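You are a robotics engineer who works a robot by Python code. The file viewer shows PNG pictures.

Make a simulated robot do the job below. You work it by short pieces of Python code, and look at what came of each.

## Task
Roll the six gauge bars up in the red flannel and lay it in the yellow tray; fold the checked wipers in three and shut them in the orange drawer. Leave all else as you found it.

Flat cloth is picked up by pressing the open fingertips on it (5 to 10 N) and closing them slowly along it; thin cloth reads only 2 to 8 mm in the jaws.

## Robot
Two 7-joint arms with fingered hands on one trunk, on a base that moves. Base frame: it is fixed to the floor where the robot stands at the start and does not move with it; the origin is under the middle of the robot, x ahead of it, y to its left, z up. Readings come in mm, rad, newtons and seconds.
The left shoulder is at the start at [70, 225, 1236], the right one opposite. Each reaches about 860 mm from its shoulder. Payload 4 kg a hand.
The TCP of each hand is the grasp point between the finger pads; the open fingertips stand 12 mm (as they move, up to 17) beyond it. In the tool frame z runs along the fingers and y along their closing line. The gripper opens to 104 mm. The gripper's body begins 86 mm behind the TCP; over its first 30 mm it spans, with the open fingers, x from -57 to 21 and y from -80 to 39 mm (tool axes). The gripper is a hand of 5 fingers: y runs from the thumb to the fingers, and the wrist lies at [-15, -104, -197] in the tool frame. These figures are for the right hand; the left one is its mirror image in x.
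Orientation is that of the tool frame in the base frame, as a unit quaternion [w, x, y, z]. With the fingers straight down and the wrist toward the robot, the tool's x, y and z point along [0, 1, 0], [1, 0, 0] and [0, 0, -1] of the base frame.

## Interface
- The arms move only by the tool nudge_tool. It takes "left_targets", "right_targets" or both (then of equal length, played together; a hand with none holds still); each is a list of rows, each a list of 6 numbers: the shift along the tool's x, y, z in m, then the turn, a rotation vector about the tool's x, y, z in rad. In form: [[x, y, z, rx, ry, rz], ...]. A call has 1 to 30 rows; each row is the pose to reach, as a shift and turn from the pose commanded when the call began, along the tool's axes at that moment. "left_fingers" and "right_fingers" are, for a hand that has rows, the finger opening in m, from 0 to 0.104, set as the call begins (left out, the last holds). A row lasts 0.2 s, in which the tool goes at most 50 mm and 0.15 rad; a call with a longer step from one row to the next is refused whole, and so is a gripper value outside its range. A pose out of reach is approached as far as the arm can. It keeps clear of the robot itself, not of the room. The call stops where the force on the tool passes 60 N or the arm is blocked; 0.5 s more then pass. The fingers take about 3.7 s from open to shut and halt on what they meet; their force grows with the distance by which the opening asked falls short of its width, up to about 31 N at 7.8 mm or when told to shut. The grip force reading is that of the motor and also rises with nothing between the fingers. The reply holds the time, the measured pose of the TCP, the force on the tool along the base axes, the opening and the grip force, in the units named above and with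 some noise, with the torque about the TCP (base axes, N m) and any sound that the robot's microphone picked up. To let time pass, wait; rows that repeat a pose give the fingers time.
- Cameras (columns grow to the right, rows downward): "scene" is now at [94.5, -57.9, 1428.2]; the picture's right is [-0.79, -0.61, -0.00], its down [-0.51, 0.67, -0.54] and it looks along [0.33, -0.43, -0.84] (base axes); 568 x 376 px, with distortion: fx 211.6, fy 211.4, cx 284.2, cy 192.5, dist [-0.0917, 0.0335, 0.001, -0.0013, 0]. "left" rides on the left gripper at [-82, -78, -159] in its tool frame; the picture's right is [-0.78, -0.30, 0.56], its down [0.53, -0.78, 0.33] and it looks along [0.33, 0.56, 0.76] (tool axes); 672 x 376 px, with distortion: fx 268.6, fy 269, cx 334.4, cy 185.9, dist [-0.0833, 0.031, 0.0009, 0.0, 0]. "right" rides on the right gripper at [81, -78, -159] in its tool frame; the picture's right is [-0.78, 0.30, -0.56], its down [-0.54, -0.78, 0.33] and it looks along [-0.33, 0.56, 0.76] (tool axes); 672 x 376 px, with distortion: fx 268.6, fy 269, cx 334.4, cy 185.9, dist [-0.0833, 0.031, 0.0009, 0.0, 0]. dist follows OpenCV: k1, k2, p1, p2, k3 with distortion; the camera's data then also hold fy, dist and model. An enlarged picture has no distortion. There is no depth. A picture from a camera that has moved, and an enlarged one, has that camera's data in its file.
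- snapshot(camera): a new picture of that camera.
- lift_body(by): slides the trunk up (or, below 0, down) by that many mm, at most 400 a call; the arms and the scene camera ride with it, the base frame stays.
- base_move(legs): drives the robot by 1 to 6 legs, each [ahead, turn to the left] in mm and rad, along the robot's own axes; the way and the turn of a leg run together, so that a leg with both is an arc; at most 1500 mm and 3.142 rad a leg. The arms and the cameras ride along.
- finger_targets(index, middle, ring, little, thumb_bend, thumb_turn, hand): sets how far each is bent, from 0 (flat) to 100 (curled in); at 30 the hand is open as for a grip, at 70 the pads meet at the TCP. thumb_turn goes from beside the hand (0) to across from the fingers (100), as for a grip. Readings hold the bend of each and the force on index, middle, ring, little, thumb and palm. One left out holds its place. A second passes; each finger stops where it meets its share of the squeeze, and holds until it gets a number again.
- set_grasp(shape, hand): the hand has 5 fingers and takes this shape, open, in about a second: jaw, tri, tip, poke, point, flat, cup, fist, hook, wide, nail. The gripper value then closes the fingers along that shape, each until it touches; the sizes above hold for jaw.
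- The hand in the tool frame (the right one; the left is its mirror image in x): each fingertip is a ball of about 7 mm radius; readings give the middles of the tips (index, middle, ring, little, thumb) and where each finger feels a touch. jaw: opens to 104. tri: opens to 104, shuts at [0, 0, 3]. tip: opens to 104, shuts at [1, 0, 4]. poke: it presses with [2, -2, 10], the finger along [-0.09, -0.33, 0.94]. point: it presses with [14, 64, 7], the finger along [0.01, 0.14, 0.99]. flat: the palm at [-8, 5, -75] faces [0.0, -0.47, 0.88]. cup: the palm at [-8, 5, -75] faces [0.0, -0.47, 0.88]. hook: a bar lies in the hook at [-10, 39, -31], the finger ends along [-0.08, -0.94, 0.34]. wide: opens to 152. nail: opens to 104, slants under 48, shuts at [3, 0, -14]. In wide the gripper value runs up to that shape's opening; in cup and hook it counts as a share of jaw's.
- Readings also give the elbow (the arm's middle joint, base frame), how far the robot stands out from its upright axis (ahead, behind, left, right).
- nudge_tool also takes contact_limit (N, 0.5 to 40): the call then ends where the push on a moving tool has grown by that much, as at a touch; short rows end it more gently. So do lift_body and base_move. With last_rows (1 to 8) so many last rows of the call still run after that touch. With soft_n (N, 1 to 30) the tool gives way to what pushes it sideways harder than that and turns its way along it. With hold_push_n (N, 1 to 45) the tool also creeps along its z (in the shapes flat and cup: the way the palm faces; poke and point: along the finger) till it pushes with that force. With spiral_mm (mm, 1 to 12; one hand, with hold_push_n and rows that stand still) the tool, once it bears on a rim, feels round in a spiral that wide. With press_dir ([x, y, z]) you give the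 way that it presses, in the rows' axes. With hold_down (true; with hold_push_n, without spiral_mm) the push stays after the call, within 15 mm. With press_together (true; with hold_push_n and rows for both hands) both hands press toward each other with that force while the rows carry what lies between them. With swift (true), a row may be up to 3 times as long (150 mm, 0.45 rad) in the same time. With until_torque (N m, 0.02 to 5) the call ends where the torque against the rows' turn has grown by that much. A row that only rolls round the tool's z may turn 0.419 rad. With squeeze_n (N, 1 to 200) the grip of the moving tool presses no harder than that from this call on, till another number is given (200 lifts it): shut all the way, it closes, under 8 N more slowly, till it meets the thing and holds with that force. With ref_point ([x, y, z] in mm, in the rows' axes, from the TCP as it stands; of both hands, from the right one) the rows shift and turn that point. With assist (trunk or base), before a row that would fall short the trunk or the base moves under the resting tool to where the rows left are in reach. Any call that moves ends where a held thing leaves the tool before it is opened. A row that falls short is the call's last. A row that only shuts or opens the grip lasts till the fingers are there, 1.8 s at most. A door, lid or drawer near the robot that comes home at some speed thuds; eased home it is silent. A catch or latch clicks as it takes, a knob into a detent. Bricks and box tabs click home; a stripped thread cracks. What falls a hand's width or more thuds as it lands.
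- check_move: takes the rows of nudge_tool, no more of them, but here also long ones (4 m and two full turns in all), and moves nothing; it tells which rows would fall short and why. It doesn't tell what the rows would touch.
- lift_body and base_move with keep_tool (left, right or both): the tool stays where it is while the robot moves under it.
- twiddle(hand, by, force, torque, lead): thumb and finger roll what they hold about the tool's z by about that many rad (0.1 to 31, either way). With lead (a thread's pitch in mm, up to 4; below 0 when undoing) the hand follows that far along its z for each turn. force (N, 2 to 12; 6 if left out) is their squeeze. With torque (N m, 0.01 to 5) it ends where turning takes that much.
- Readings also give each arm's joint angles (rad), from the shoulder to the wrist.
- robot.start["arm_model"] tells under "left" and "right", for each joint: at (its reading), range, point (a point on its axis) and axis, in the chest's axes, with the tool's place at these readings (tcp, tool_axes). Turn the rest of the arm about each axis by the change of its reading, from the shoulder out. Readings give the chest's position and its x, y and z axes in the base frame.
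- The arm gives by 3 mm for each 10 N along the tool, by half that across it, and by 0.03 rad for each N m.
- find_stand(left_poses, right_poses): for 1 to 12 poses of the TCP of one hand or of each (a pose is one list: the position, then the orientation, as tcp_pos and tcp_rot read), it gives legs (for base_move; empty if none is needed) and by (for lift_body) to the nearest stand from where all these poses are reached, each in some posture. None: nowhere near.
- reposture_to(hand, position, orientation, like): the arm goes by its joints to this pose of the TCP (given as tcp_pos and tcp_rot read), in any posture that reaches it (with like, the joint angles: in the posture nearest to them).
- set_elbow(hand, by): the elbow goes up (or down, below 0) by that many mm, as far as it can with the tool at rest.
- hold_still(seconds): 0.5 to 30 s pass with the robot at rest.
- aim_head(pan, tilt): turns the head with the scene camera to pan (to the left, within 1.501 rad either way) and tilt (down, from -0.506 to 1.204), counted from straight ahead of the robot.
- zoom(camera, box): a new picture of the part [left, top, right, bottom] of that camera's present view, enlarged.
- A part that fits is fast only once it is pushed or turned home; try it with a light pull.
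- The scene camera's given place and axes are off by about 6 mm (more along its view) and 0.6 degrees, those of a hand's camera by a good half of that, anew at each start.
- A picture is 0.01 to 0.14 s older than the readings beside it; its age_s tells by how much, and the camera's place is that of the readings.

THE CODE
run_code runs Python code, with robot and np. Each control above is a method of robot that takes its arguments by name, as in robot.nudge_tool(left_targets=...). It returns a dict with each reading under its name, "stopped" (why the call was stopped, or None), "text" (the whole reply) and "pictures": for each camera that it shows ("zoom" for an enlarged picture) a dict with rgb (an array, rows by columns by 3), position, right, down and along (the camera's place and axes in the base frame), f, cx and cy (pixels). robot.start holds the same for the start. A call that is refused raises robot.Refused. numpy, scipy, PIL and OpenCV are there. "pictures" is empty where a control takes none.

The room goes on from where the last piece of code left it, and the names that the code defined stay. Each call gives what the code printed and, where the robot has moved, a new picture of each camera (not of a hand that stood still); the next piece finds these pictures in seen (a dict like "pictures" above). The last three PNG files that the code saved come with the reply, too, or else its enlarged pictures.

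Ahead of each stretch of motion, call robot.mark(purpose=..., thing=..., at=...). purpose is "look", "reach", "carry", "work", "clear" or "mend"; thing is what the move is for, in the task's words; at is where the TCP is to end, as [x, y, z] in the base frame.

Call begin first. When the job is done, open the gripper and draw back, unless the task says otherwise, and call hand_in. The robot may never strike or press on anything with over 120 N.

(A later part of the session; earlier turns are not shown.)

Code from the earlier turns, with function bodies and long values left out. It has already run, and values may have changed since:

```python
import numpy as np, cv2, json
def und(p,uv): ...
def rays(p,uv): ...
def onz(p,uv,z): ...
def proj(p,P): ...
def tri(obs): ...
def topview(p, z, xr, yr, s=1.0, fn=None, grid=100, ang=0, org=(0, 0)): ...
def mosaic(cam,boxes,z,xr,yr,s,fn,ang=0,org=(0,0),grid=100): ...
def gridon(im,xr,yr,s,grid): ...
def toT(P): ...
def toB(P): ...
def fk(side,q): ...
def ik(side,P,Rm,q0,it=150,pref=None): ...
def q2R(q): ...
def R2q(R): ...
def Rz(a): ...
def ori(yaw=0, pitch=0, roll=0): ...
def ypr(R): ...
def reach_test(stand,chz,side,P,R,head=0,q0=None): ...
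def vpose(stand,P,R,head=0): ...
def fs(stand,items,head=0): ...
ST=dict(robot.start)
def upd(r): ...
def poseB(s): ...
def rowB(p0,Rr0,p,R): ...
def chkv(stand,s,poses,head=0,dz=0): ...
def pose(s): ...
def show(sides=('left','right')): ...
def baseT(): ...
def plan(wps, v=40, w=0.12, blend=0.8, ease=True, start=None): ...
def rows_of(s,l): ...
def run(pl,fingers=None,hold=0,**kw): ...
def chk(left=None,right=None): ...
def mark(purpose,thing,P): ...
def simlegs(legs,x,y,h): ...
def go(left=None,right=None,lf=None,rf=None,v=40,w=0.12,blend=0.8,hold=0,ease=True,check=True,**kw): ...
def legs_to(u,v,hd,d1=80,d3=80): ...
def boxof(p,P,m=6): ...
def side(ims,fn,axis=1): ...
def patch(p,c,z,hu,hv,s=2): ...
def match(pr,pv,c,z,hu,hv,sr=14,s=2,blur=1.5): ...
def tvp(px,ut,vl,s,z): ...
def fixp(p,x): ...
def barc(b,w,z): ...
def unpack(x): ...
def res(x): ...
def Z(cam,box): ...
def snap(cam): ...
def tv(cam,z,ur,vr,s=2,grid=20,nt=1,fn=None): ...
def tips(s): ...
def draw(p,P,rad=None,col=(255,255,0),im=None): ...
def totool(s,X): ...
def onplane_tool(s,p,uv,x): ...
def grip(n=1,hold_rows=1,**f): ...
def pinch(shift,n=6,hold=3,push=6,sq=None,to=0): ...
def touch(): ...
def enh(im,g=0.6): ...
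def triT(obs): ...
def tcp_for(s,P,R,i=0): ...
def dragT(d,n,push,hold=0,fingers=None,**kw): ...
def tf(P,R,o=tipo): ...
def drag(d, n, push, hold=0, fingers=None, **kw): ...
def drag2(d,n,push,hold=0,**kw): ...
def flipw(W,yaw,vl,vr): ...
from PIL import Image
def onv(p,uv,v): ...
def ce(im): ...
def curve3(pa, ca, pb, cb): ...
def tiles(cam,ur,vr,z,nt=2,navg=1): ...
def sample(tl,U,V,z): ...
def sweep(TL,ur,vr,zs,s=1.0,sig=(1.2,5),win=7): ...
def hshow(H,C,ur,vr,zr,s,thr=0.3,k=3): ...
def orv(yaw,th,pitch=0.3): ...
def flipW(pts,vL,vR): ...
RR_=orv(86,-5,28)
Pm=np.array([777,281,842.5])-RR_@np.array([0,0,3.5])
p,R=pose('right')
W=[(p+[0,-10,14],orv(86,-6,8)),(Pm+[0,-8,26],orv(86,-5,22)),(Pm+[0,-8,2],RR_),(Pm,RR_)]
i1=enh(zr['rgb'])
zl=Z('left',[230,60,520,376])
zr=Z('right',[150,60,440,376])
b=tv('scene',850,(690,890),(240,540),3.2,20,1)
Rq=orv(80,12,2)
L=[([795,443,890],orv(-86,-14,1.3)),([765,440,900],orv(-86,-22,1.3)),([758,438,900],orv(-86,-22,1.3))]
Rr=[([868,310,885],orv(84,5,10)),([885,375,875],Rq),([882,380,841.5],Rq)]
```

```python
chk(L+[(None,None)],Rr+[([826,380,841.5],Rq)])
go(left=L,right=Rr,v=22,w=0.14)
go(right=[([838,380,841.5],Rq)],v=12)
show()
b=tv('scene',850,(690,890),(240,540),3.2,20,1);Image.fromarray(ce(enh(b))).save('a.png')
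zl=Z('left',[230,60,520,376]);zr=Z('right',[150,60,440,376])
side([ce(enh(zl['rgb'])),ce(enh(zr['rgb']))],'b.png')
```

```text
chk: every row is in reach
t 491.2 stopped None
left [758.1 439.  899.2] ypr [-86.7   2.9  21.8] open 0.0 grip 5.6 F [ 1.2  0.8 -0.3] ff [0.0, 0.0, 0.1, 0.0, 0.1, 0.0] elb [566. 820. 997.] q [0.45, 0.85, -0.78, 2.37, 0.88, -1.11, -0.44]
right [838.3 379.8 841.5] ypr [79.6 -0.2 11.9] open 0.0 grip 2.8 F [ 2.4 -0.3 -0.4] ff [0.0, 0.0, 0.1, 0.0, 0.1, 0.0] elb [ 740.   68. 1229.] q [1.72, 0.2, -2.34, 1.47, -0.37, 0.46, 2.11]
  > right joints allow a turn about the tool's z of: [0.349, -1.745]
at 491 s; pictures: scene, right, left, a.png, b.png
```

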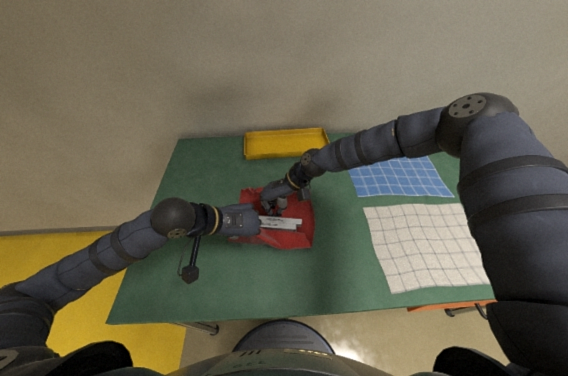

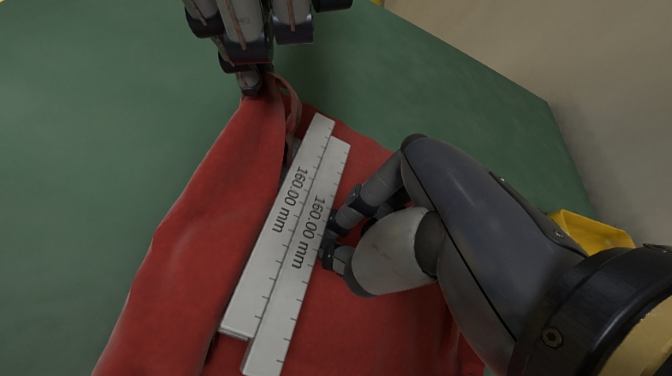

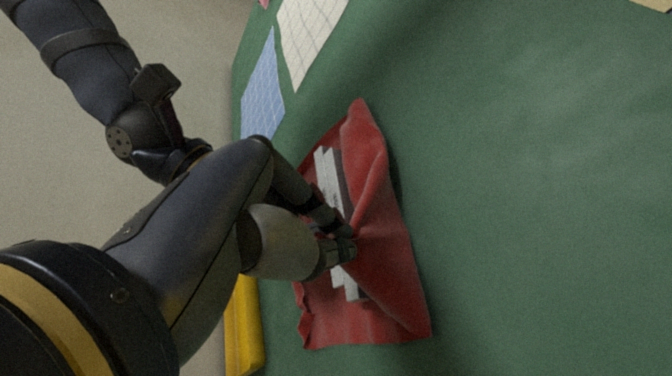

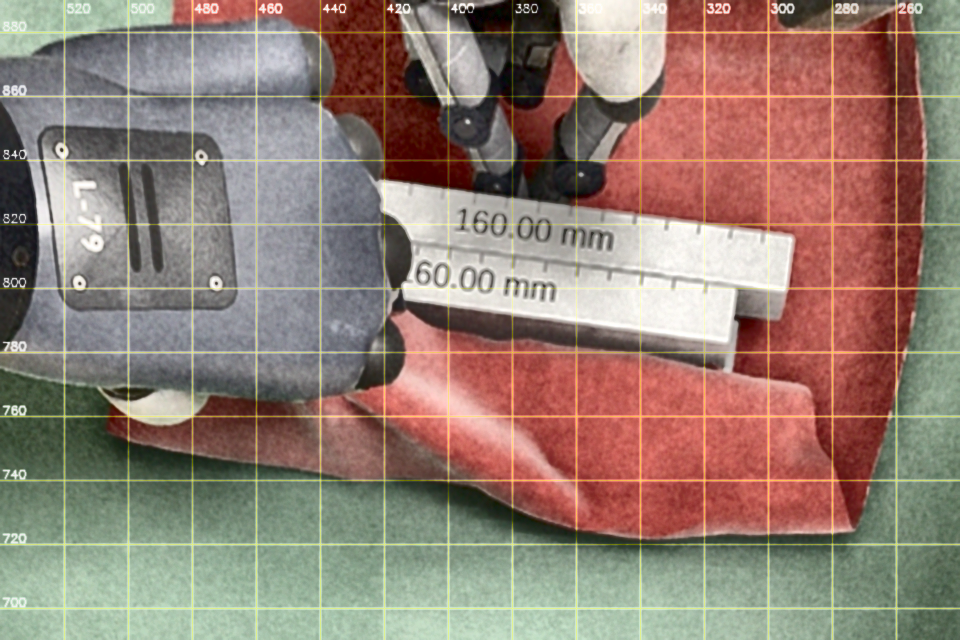

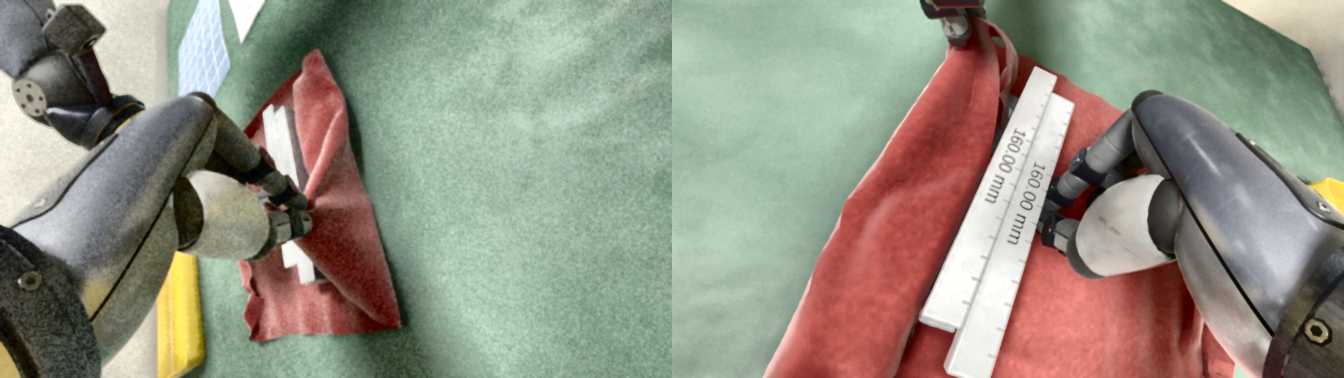

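```python
mark('work','red flannel, inner flap over the bars',[815,340,870])
RR_=orv(82,-8,1.3)
W=[([845,372,880],orv(80,8,2)),([775,336,885],RR_),([767,333,865],RR_),([767,333,853.5],RR_)]
go(right=W,rf=32,v=[20,22,12,8],w=0.12)
r=grip(n=2,right=32,hold_push_n=5)
show(['right'])
r=pinch({'right':13},n=5,hold=3,push=5,sq=12)
show(['right'])
pR,RR=pose('right');pL,RL=pose('left')
go(left=[(pL,None),([768,436,895],orv(-88,-15,1.3))],right=[(pR+[0,2,12],None),(pR+[-2,4,38],None)],v=[8,14])
show()
zl=Z('left',[230,60,520,376]);zr=Z('right',[150,60,440,376])
side([ce(enh(zl['rgb'])),ce(enh(zr['rgb']))],'b.png')
```

```text
t 494.8 stopped None
right [767.3 332.8 851.5] ypr [82.3  2.8 -8.2] open 24.6 grip 0.0 F [ 0.2 -0.5  1.4] ff [0.1, 0.0, 0.0, 0.0, 0.0, 0.0] elb [ 718.   34. 1291.] q [1.92, 0.3, -2.56, 2.06, -0.23, -0.2, 1.74]
  > right joints allow a turn about the tool's z of: [2.443, -2.443]
t 496.8 stopped None
right [768.7 345.5 850.1] ypr [82.4  2.7 -8. ] open 4.7 grip 5.5 F [-0.6 -1.9  2.4] ff [0.0, 0.0, 0.0, 0.0, 0.1, 0.0] elb [ 722.   48. 1290.] q [1.92, 0.26, -2.54, 2.04, -0.21, -0.2, 1.75]
  > right joints allow a turn about the tool's z of: [2.269, -2.269]
t 497.9 stopped stopped in row 4 (right hand): the held thing left the tool; the commanded pose is now the measured one
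left [761.7 437.2 897.4] ypr [-87.5   2.1  19.6] open 0.0 grip 5.2 F [0.3 0.5 1.3] ff [0.0, 0.0, 0.1, 0.0, 0.0, 0.0] elb [576. 815. 997.] q [0.49, 0.83, -0.79, 2.34, 0.94, -1.14, -0.45]
right [768.3 348.  869.9] ypr [82.4  2.8 -8. ] open 0.0 grip 0.0 F [ 0.1 -0.2 -0.3] ff [0.0, 0.0, 0.0, 0.1, 0.1, 0.1] elb [ 717.   49. 1309.] q [1.98, 0.26, -2.54, 2.07, -0.18, -0.19, 1.76]
  > left joints allow a turn about the tool's z of: [4.363, -2.094]
  > right joints allow a turn about the tool's z of: [2.443, -2.618]
  > stopped in row 4 (right hand): the held thing left the tool; the commanded pose is now the measured one
at 498 s; pictures: scene, right, b.png
```

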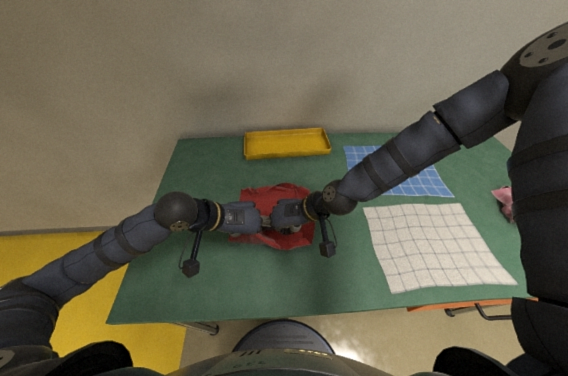

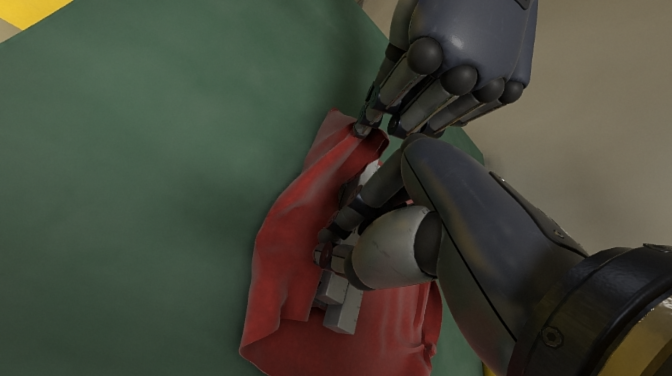

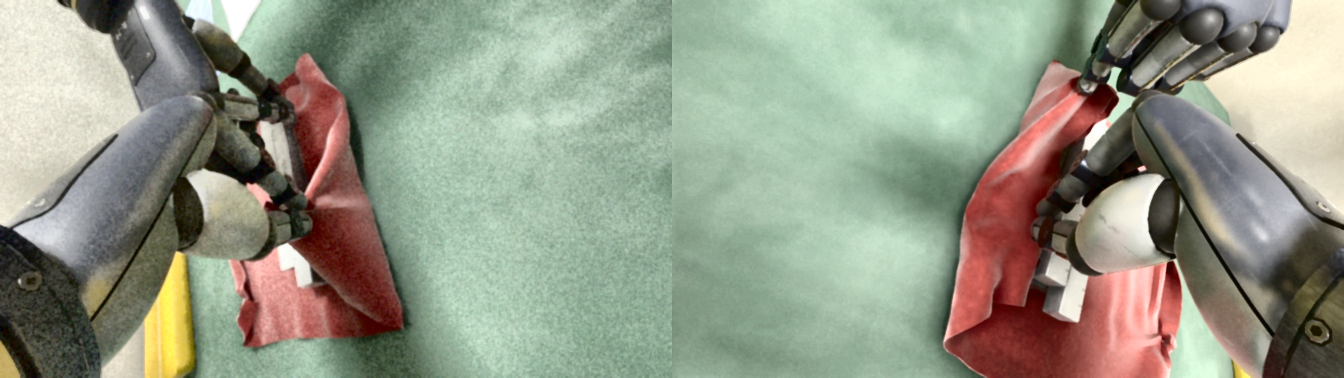

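```python
a=tv('right',841,(690,860),(240,440),4,10,1);b=tv('left',841,(690,860),(240,440),4,10,1);side([ce(enh(a)),ce(enh(b))],'a.png')
zr=Z('right',[230,220,380,370]);Image.fromarray(cv2.resize(ce(enh(zr['rgb'])),None,fx=1.5,fy=1.5)).save('b.png')
```

```text
at 499 s; pictures: a.png, b.png
```

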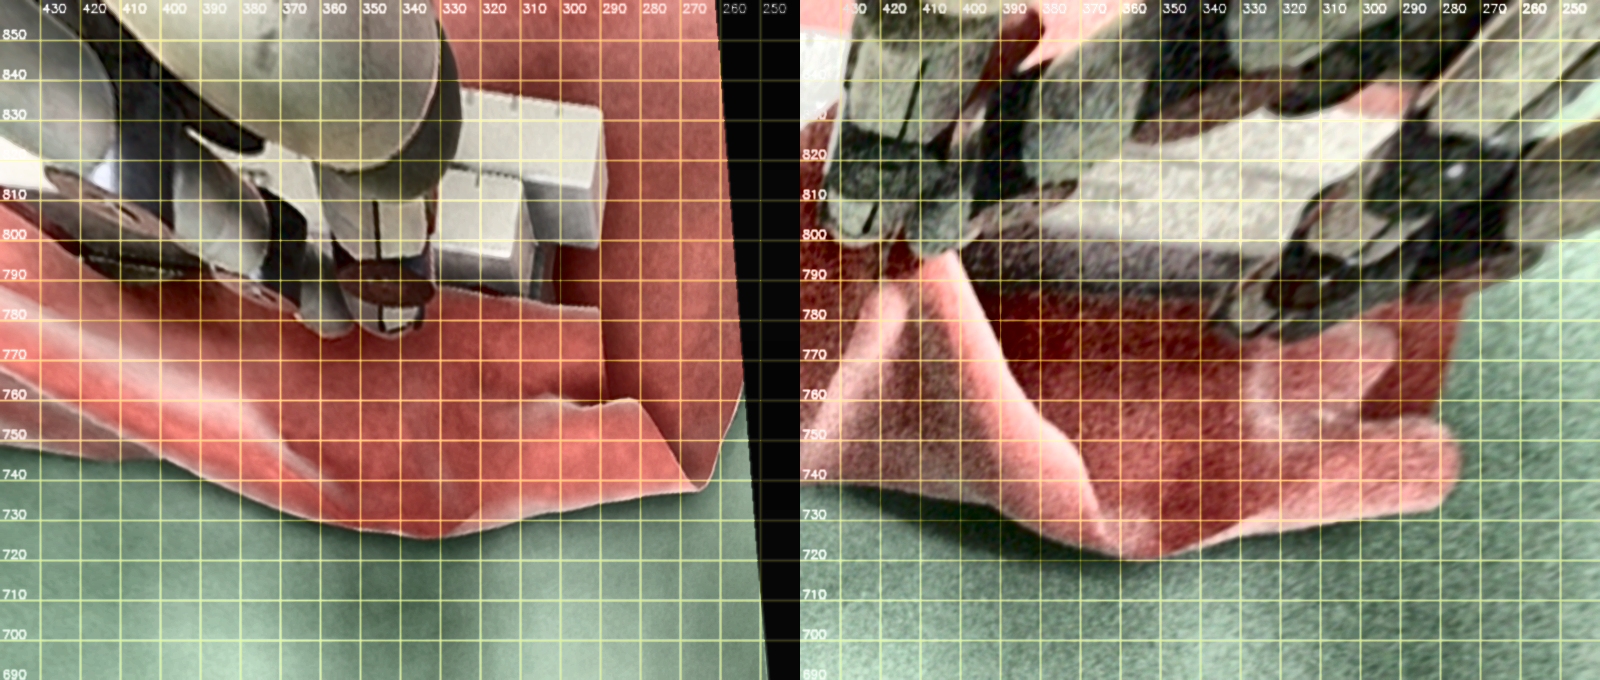

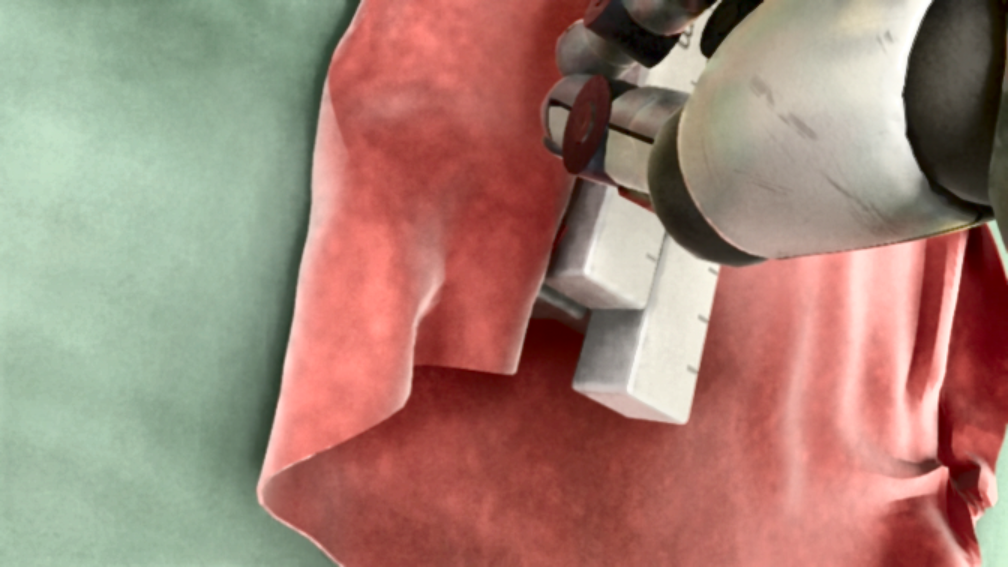

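```python
go(right=[([762,340,868],RR_),([759,337,864],RR_),([759,337,854],RR_)],rf=36,v=[2.5,2,5],ease=False)
r=grip(n=5,right=36,hold_push_n=6)
show(['right']);zr=Z('right',[250,170,400,330]);i1=enh(zr['rgb'])
r=pinch({'right':9},n=6,hold=4,push=6,sq=12)
show(['right']);zr=Z('right',[250,170,400,330]);i2=enh(zr['rgb'])
pR,RR=pose('right')
go(right=[(pR+[0,1,10],None),(pR+[0,3,32],None)],v=[7,12])
show()
zr=Z('right',[200,90,430,360]);side([np.concatenate([i1,i2],1),np.concatenate([enh(zr['rgb']),enh(Z('left',[230,40,520,360])['rgb'])],1)],'b.png',0)
```

```text
t 502.7 stopped None
right [759.8 337.8 849.6] ypr [82.5  2.4 -8.3] open 35.9 grip 0.1 F [-0.5  0.2  6.6] ff [2.3, 0.1, 0.0, 0.1, 4.9, 0.0] elb [ 720.   42. 1291.] q [1.92, 0.28, -2.55, 2.07, -0.2, -0.23, 1.72]
  > right joints allow a turn about the tool's z of: [2.443, -2.269]
t 505.4 stopped None
right [761.5 346.2 850.1] ypr [82.3  2.3 -8.2] open 0.0 grip 5.0 F [-0.  -0.7  4.3] ff [1.9, 0.0, 0.0, 0.0, 0.6, 0.1] elb [ 723.   51. 1292.] q [1.92, 0.25, -2.54, 2.06, -0.18, -0.23, 1.73]
  > right joints allow a turn about the tool's z of: [2.443, -2.094]
t 507.2 stopped None
left [761.4 437.3 897.7] ypr [-87.5   2.2  19.7] open 0.0 grip 5.8 F [0.4 0.6 0.3] ff [0.0, 0.0, 0.0, 0.0, 0.1, 0.1] elb [576. 815. 997.] q [0.49, 0.83, -0.79, 2.34, 0.94, -1.14, -0.45]
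right [761.2 349.5 879.9] ypr [82.3  2.3 -8.1] open 0.0 grip 12.2 F [-0.  -0.4 -0.7] ff [0.0, 0.1, 0.0, 0.0, 0.1, 0.0] elb [ 713.   53. 1321.] q [2.02, 0.25, -2.54, 2.1, -0.12, -0.2, 1.74]
  > right joints allow a turn about the tool's z of: [2.443, -2.967]
at 507 s; pictures: scene, right, b.png
```

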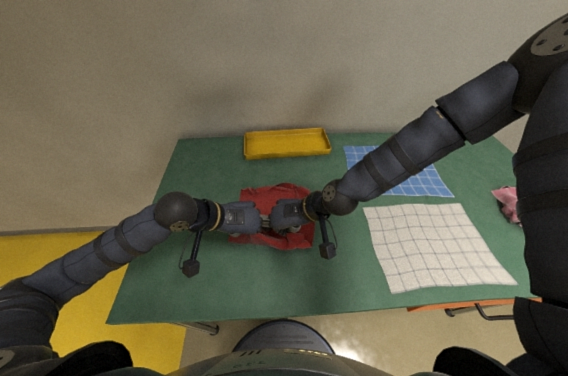

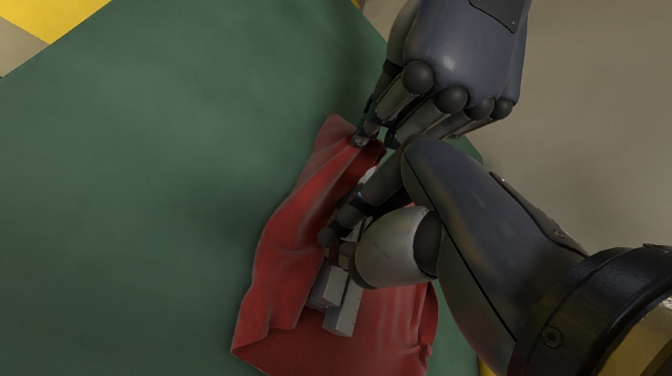

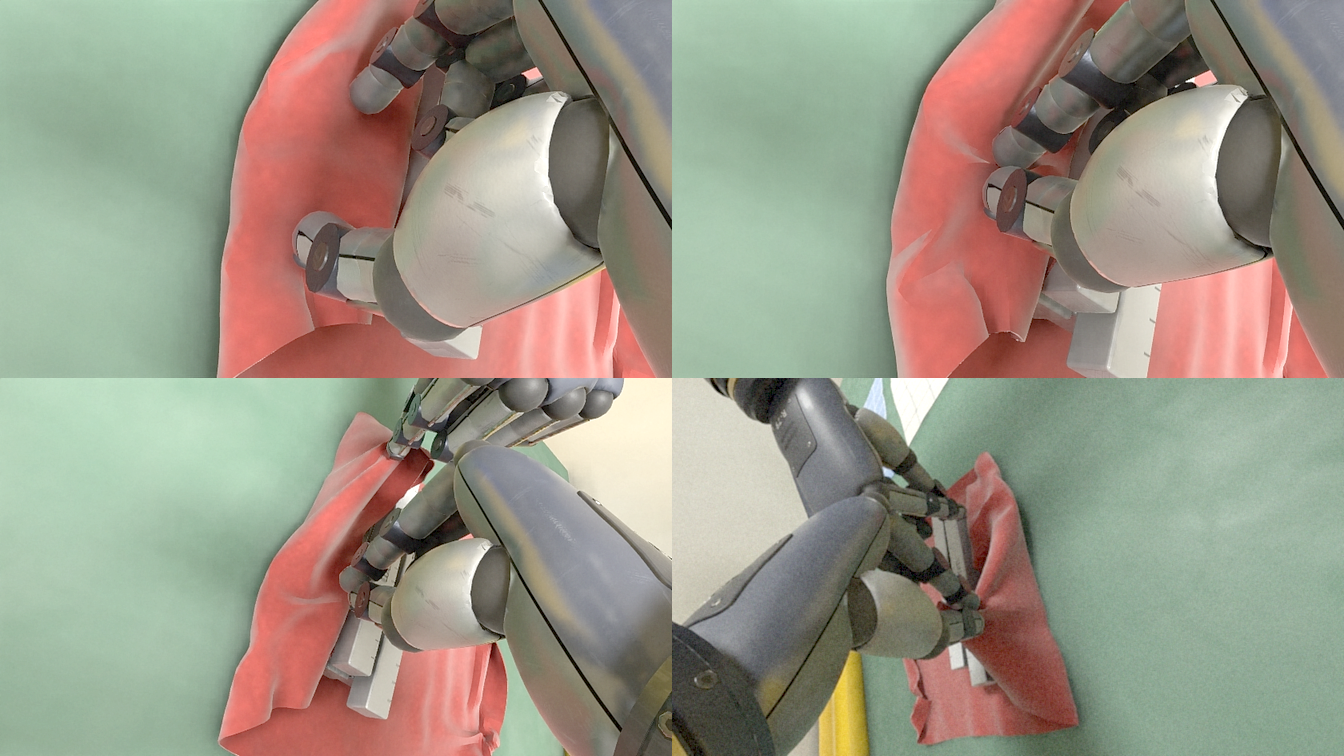

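```python
zr=Z('right',[230,200,380,370]);Image.fromarray(cv2.resize(ce(enh(zr['rgb'])),None,fx=1.5,fy=1.5)).save('b.png')
zl=Z('left',[300,80,400,200]);Image.fromarray(cv2.resize(ce(enh(zl['rgb'])),None,fx=1.5,fy=1.5)).save('a.png')
zs=Z('scene',[260,205,320,255]);Image.fromarray(cv2.resize(ce(enh(zs['rgb'])),None,fx=1.5,fy=1.5)).save('c.png')
print(ST['right_fingertips'])
```

```text
[[3.0, 0.1, 2.0], [-9.0, -3.2, -58.1], [-24.9, -5.3, -64.5], [-36.8, -5.9, -69.8], [-4.5, -5.6, 2.2]]
at 507 s; pictures: b.png, a.png, c.png
```

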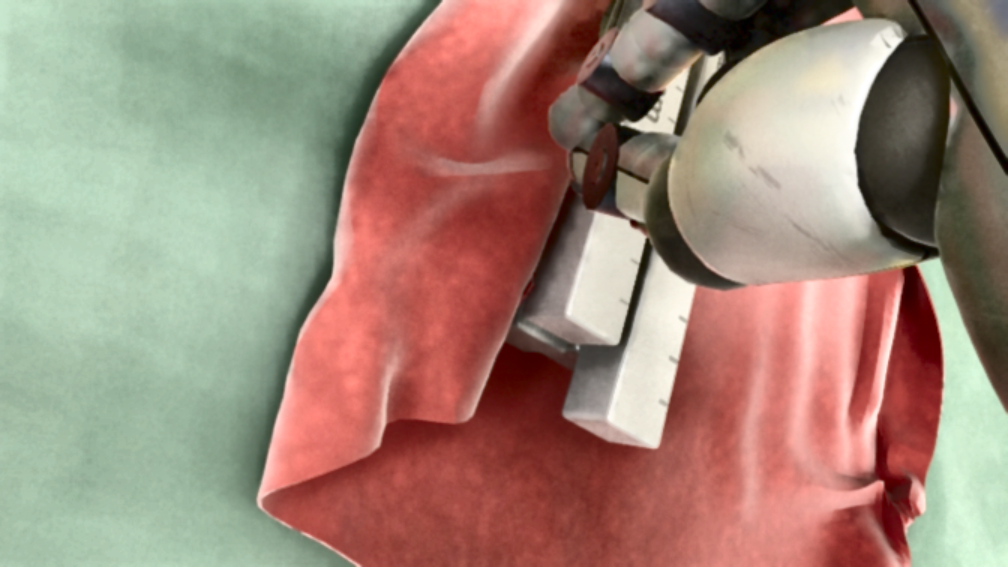

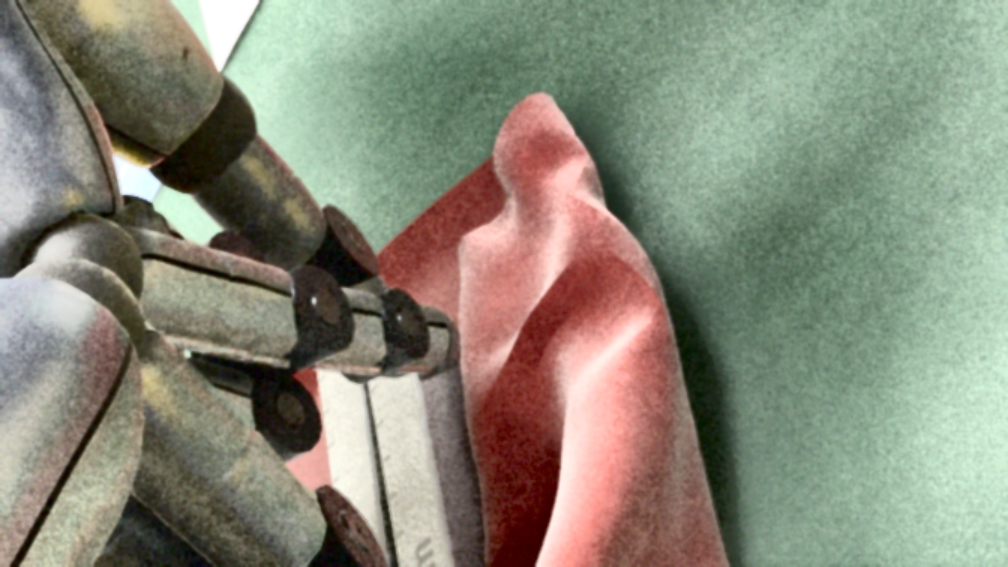

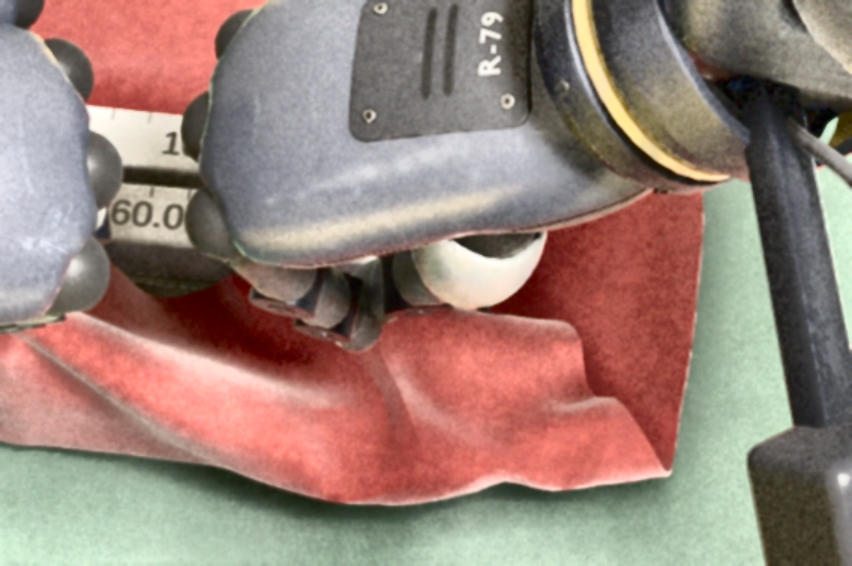

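```python
RR_=orv(82,-6,32);tho=RR_@np.array([0,-22,3.])
W=[([763,310,885],orv(82,-7,14)),(np.array([764,266,858.])-tho,RR_),(np.array([765,268,831.5])-tho,RR_),(np.array([767,294,831.5])-tho,RR_),(np.array([767,296,851.])-tho,RR_),(np.array([768,306,855.])-tho,RR_)]
chk(None,W)
go(right=W,rf=30,v=[16,18,14,12,12,10],w=0.12,blend=0.4)
show(['right']);print(tips('right')[[0,4]].round(1))
zr=Z('right',[230,150,400,330]);i1=enh(zr['rgb'])
r=upd(robot.nudge_tool(right_targets=[[0]*6]*7,right_fingers=0,squeeze_n=8))
show();print(tips('right')[[0,4]].round(1),ST['right_fingertips'])
zr=Z('right',[230,150,400,330]);side([i1,enh(zr['rgb'])],'a.png')
```

```text
chk: every row is in reach
t 510.5 stopped None
right [768.9 322.6 868.9] ypr [85.6 32.6 -7. ] open 30.0 grip 0.0 F [-0.3  0.3 -0.2] ff [0.0, 0.0, 0.1, 0.0, 0.1, 0.1] elb [ 606. -119. 1106.] q [1.17, 0.9, -1.8, 1.95, -0.36, 0.25, 1.26]
  > right joints allow a turn about the tool's z of: [3.142, -4.363]
[[771.  343.1 877.7]
 [768.  304.8 854.4]]
t 514.0 stopped None
left [761.5 437.2 897.6] ypr [-87.5   2.2  19.7] open 0.0 grip 4.9 F [1.  0.1 0.3] ff [0.1, 0.1, 0.0, 0.0, 0.0, 0.0] elb [576. 815. 997.] q [0.49, 0.83, -0.79, 2.34, 0.94, -1.14, -0.45]
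right [768.8 322.3 868.7] ypr [85.6 32.7 -7. ] open 0.0 grip 8.0 F [-0.2  0.1 -0.1] ff [0.1, 0.0, 0.0, 0.0, 0.1, 0.1] elb [ 606. -119. 1105.] q [1.17, 0.9, -1.8, 1.95, -0.36, 0.25, 1.26]
  > right joints allow a turn about the tool's z of: [3.142, -4.363]
[[767.6 326.  866.2]
 [769.6 316.7 860.3]] [[1.9, 1.7, 3.8], [-9.1, -1.5, -59.3], [-24.7, -5.2, -65.4], [-36.7, -6.9, -69.0], [-0.7, -9.2, 4.2]]
at 514 s; pictures: scene, right, a.png
```

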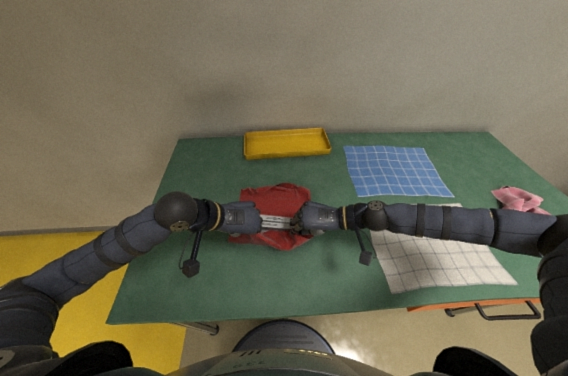

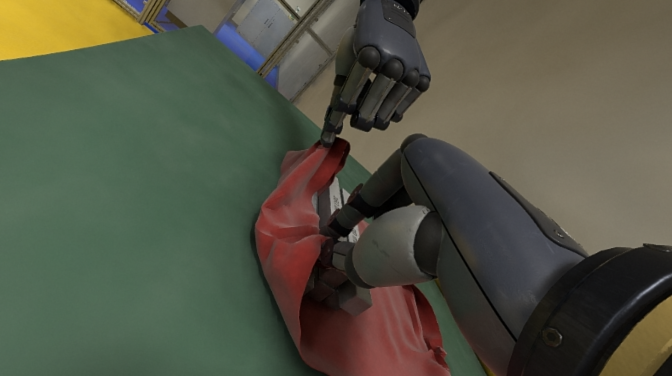

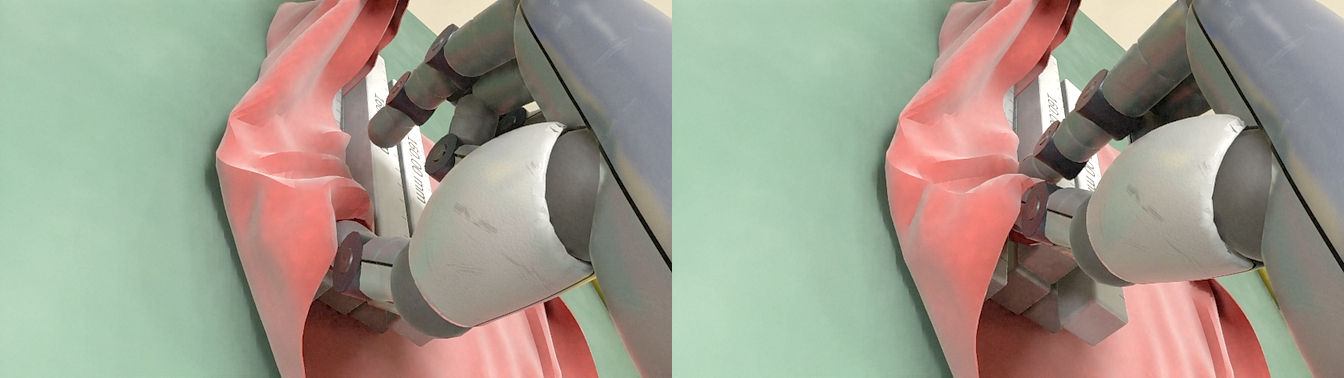

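```python
L=[([785,439,892],orv(-90,-14,1.3)),([820,440,875],orv(-92,-6,1.3))]
Rr=[([780,313,886],orv(82,-4,28)),([812,305,874],orv(82,0,24))]
chk(L,Rr)
go(left=L,right=Rr,v=12)
show()
zl=Z('left',[230,60,520,376]);zr=Z('right',[150,60,440,376])
side([ce(enh(zl['rgb'])),ce(enh(zr['rgb']))],'b.png')
b=tv('scene',850,(690,890),(240,540),3.2,20,1);Image.fromarray(ce(enh(b))).save('a.png')
```

```text
chk: every row is in reach
t 515.8 stopped None
left [819.5 439.8 875. ] ypr [-91.9   1.2   5.8] open 0.0 grip 5.6 F [-1.  -0.9 -0.3] ff [0.0, 0.1, 0.0, 0.0, 0.0, 0.0] elb [ 625.  781. 1001.] q [0.67, 0.71, -0.82, 1.93, 1.32, -1.25, -0.71]
right [812.1 304.6 874.1] ypr [82.  24.  -0.1] open 0.0 grip 7.6 F [-0.5  1.2 -0.6] ff [0.1, 0.0, 0.1, 0.0, 0.1, 0.0] elb [ 649.  -96. 1163.] q [1.47, 0.79, -2.03, 1.82, -0.34, 0.34, 1.5]
  > left joints allow a turn about the tool's z of: [2.967, -2.443]
  > right joints allow a turn about the tool's z of: [3.142, -4.712]
at 517 s; pictures: scene, right, left, b.png, a.png
```

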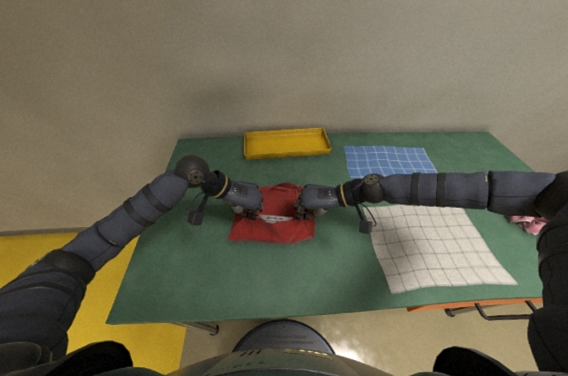

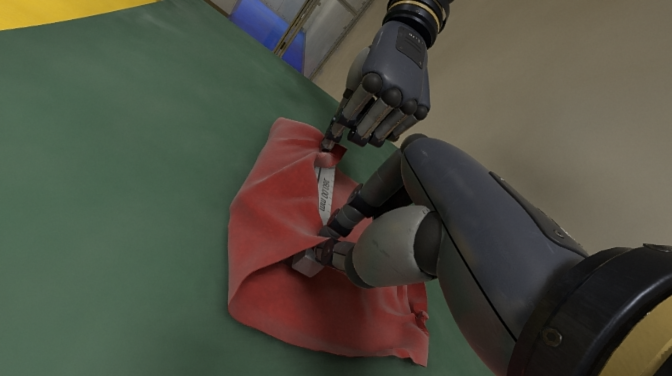

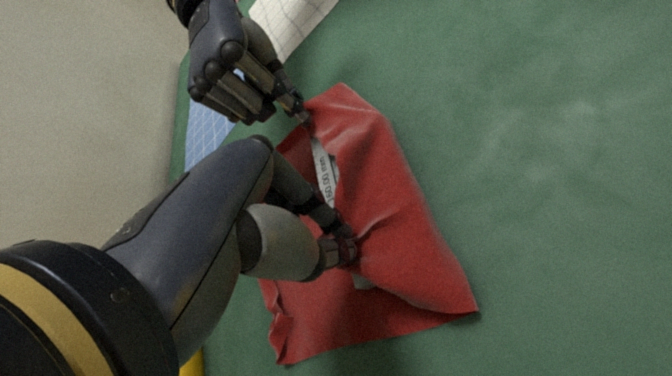

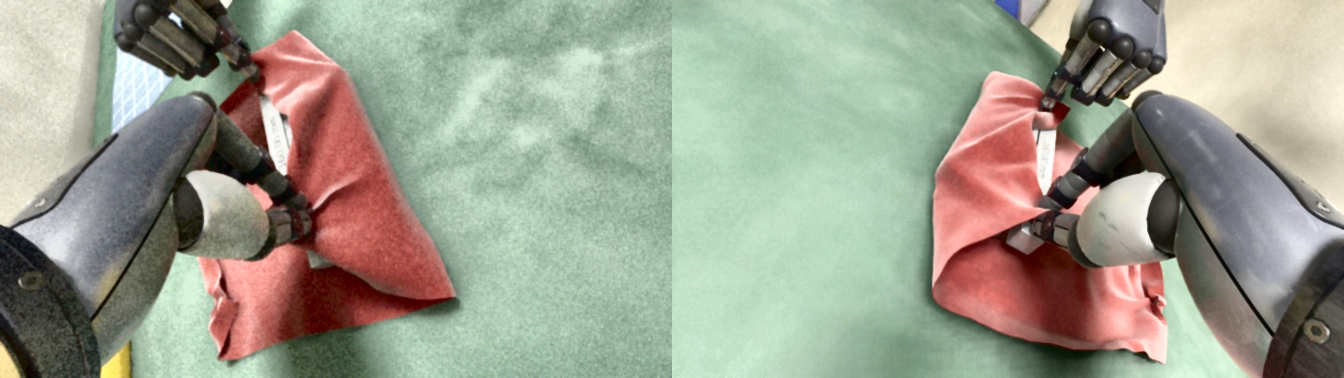

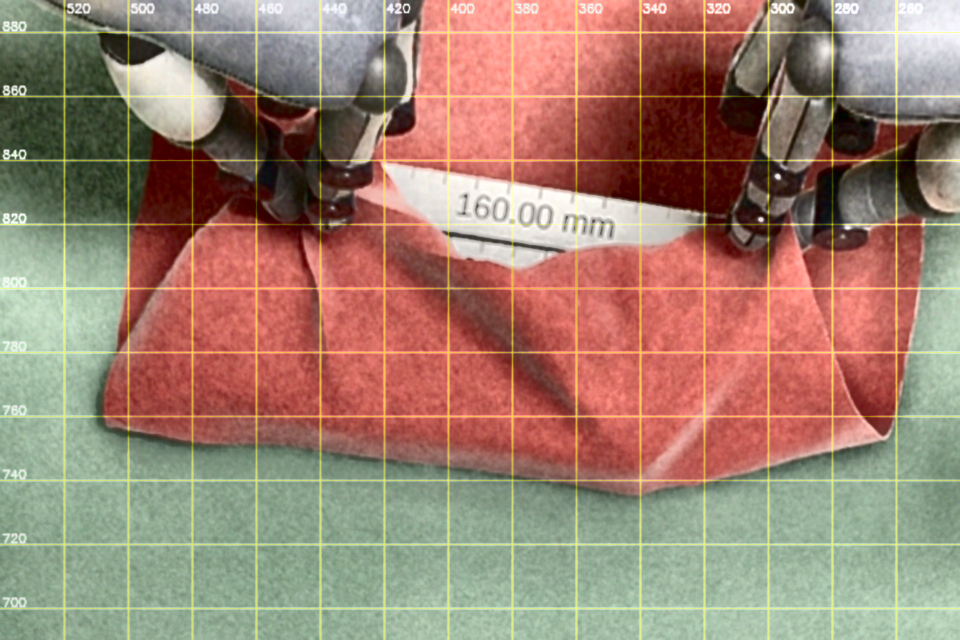

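```python
go(left=[([827,441,871],None)],right=[([823,301,872],None)],v=6)
grip(n=2,left=22,right=18)
pL,RL=pose('left');pR,RR=pose('right')
L=[(pL+[4,2,14],None),([870,452,900],orv(-90,0,1.3)),([945,455,880],orv(-90,8,1.3))]
Rr=[(pR+[2,-22,6],None),([865,275,900],orv(80,0,10)),([945,295,880],orv(80,8,1.3))]
chk(L,Rr)
go(left=L,right=Rr,lf=32,rf=32,v=[10,28,28])
show()
b=tv('scene',840,(700,1020),(210,540),2.8,20,1);Image.fromarray(ce(enh(b))).save('a.png')
pl=snap('left');pr=snap('right')
side([ce(enh(pl['rgb'])),ce(enh(pr['rgb']))],'b.png')
```

```text
chk: every row is in reach
t 522.7 stopped None
left [945.1 455.1 879.8] ypr [-90.1   1.   -8.1] open 32.8 grip 0.0 F [-0.1 -0.  -0.2] ff [0.0, 0.0, 0.1, 0.1, 0.0, 0.0] elb [ 710.  697. 1039.] q [0.98, 0.43, -0.82, 1.14, 1.52, -1.49, -1.0]
right [945.  295.3 880.1] ypr [79.8  0.   8.2] open 30.8 grip 0.1 F [-0.1 -0.6 -0.3] ff [0.0, 0.0, 0.0, 0.1, 0.0, 0.1] elb [ 734.   43. 1219.] q [1.68, 0.29, -2.25, 1.1, -0.37, 0.8, 1.93]
  > left joints allow a turn about the tool's z of: [0.873, -3.84]
  > right joints allow a turn about the tool's z of: [0.524, -0.698]
at 523 s; pictures: scene, right, left, a.png, b.png
```

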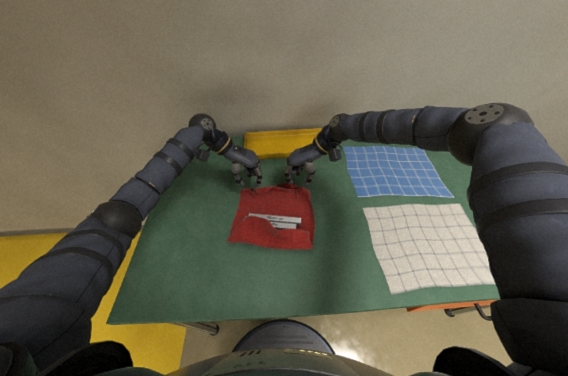

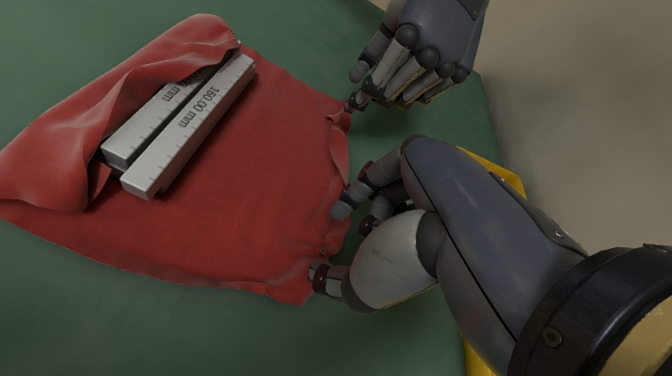

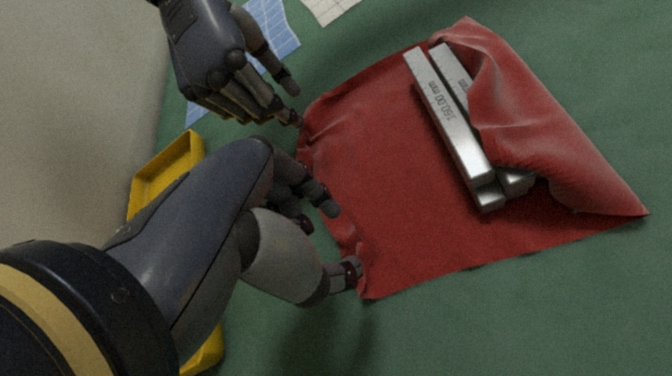

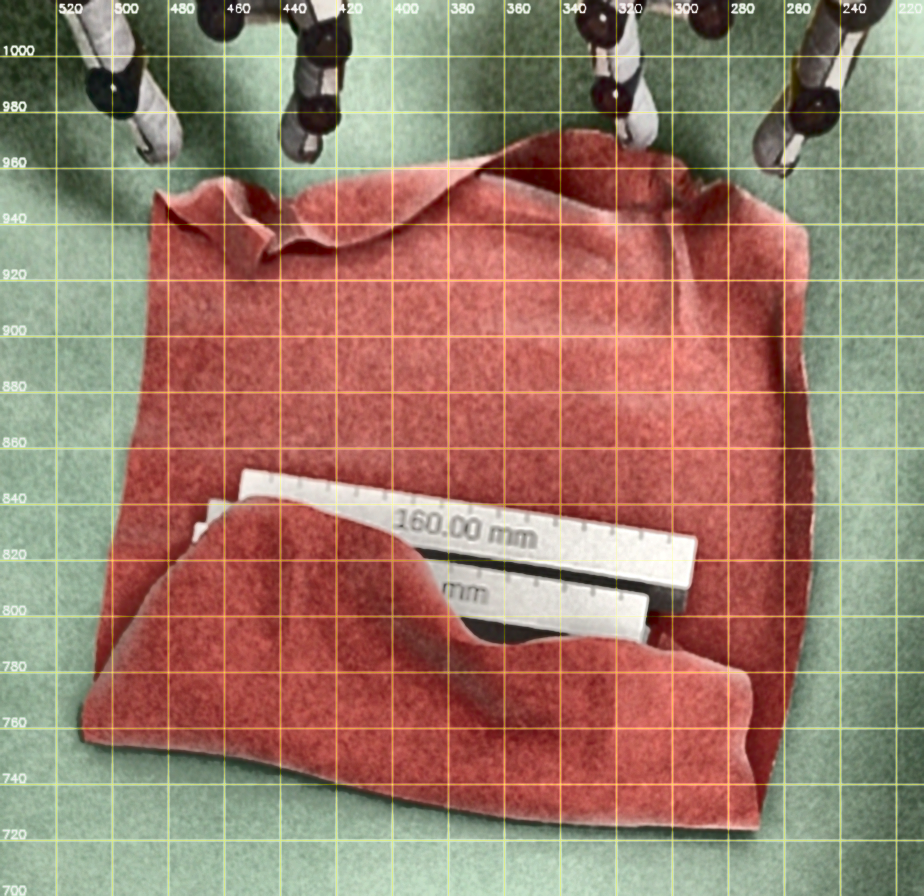

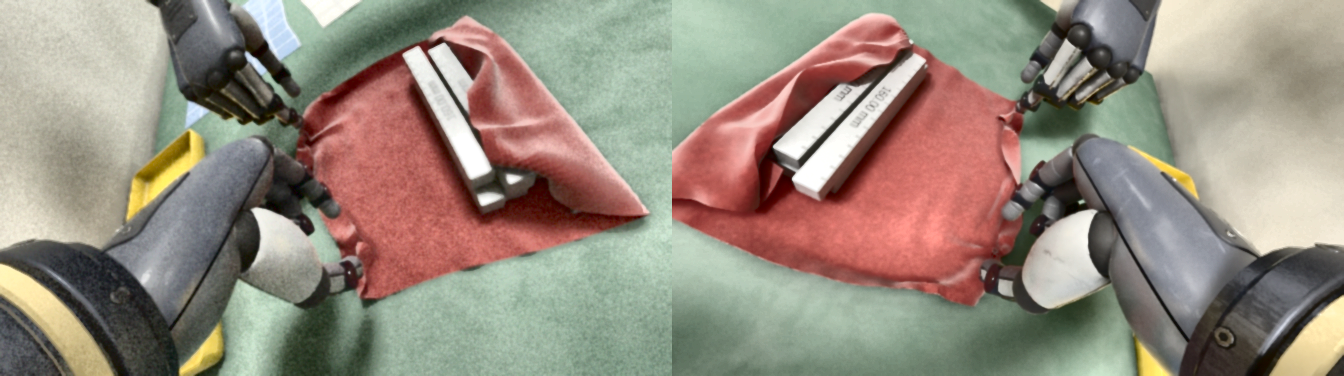

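```python
zr=Z('right',[0,20,270,240]);Image.fromarray(cv2.resize(ce(enh(zr['rgb'])),None,fx=1.6,fy=1.6)).save('b.png')
zl=Z('left',[390,10,620,230]);Image.fromarray(cv2.resize(ce(enh(zl['rgb'])),None,fx=1.6,fy=1.6)).save('a.png')
zr2=Z('right',[50,125,160,220]);Image.fromarray(cv2.resize(ce(enh(zr2['rgb'])),None,fx=1.6,fy=1.6)).save('c.png')
```

```text
at 523 s; pictures: b.png, a.png, c.png
```

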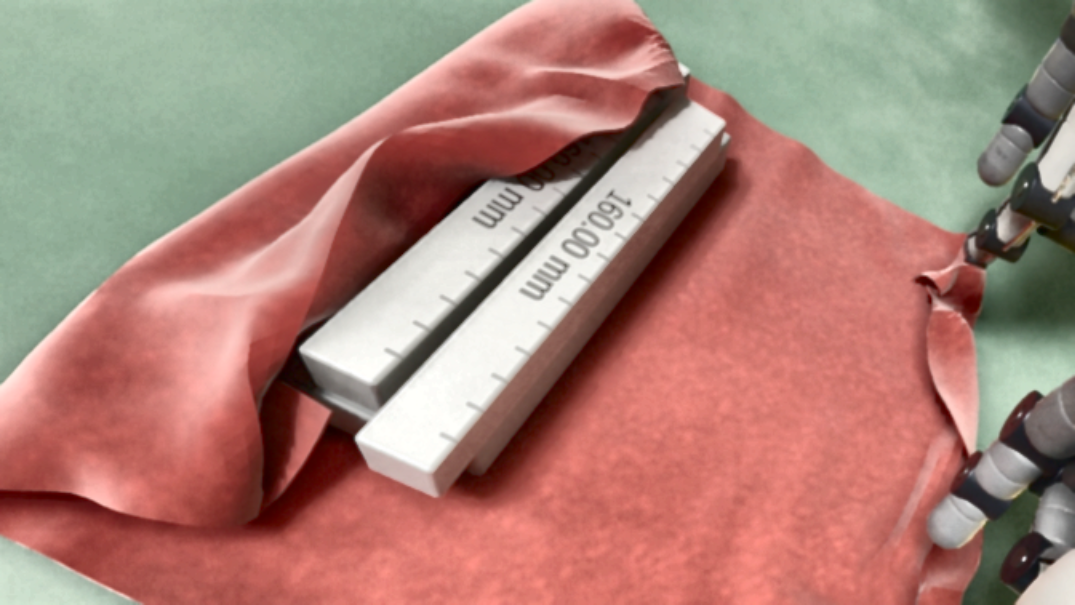

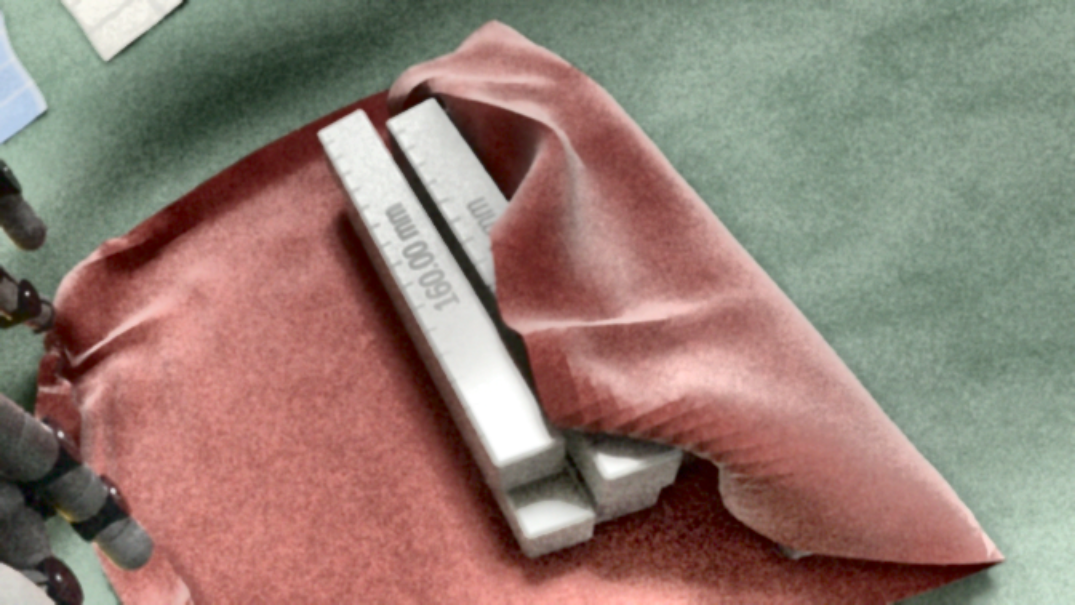

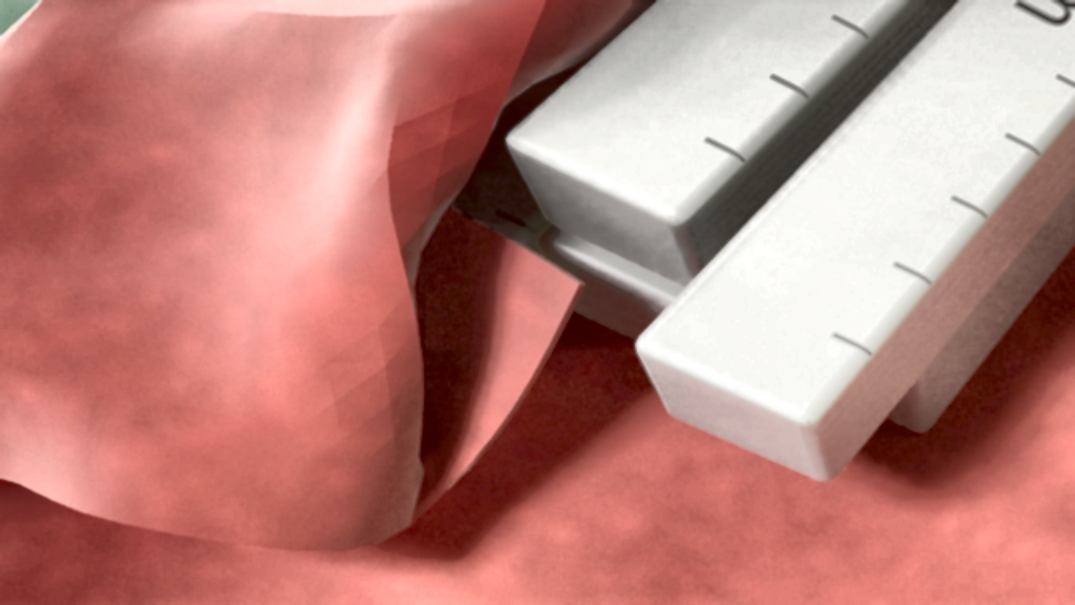

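```python
zs=Z('scene',[285,215,325,255]);Image.fromarray(cv2.resize(ce(enh(zs['rgb'])),None,fx=1.6,fy=1.6)).save('a.png')
zr3=Z('right',[0,140,130,230]);Image.fromarray(cv2.resize(ce(enh(zr3['rgb'])),None,fx=1.6,fy=1.6)).save('b.png')
zl3=Z('left',[420,10,510,90]);Image.fromarray(cv2.resize(ce(enh(zl3['rgb'])),None,fx=1.6,fy=1.6)).save('c.png')
print(toT(zs['position']),toT(zr3['position']))
```

```text
[ 487.08  360.83 1402.18] [ 872.11  225.77 1047.7 ]
at 523 s; pictures: a.png, b.png, c.png
```

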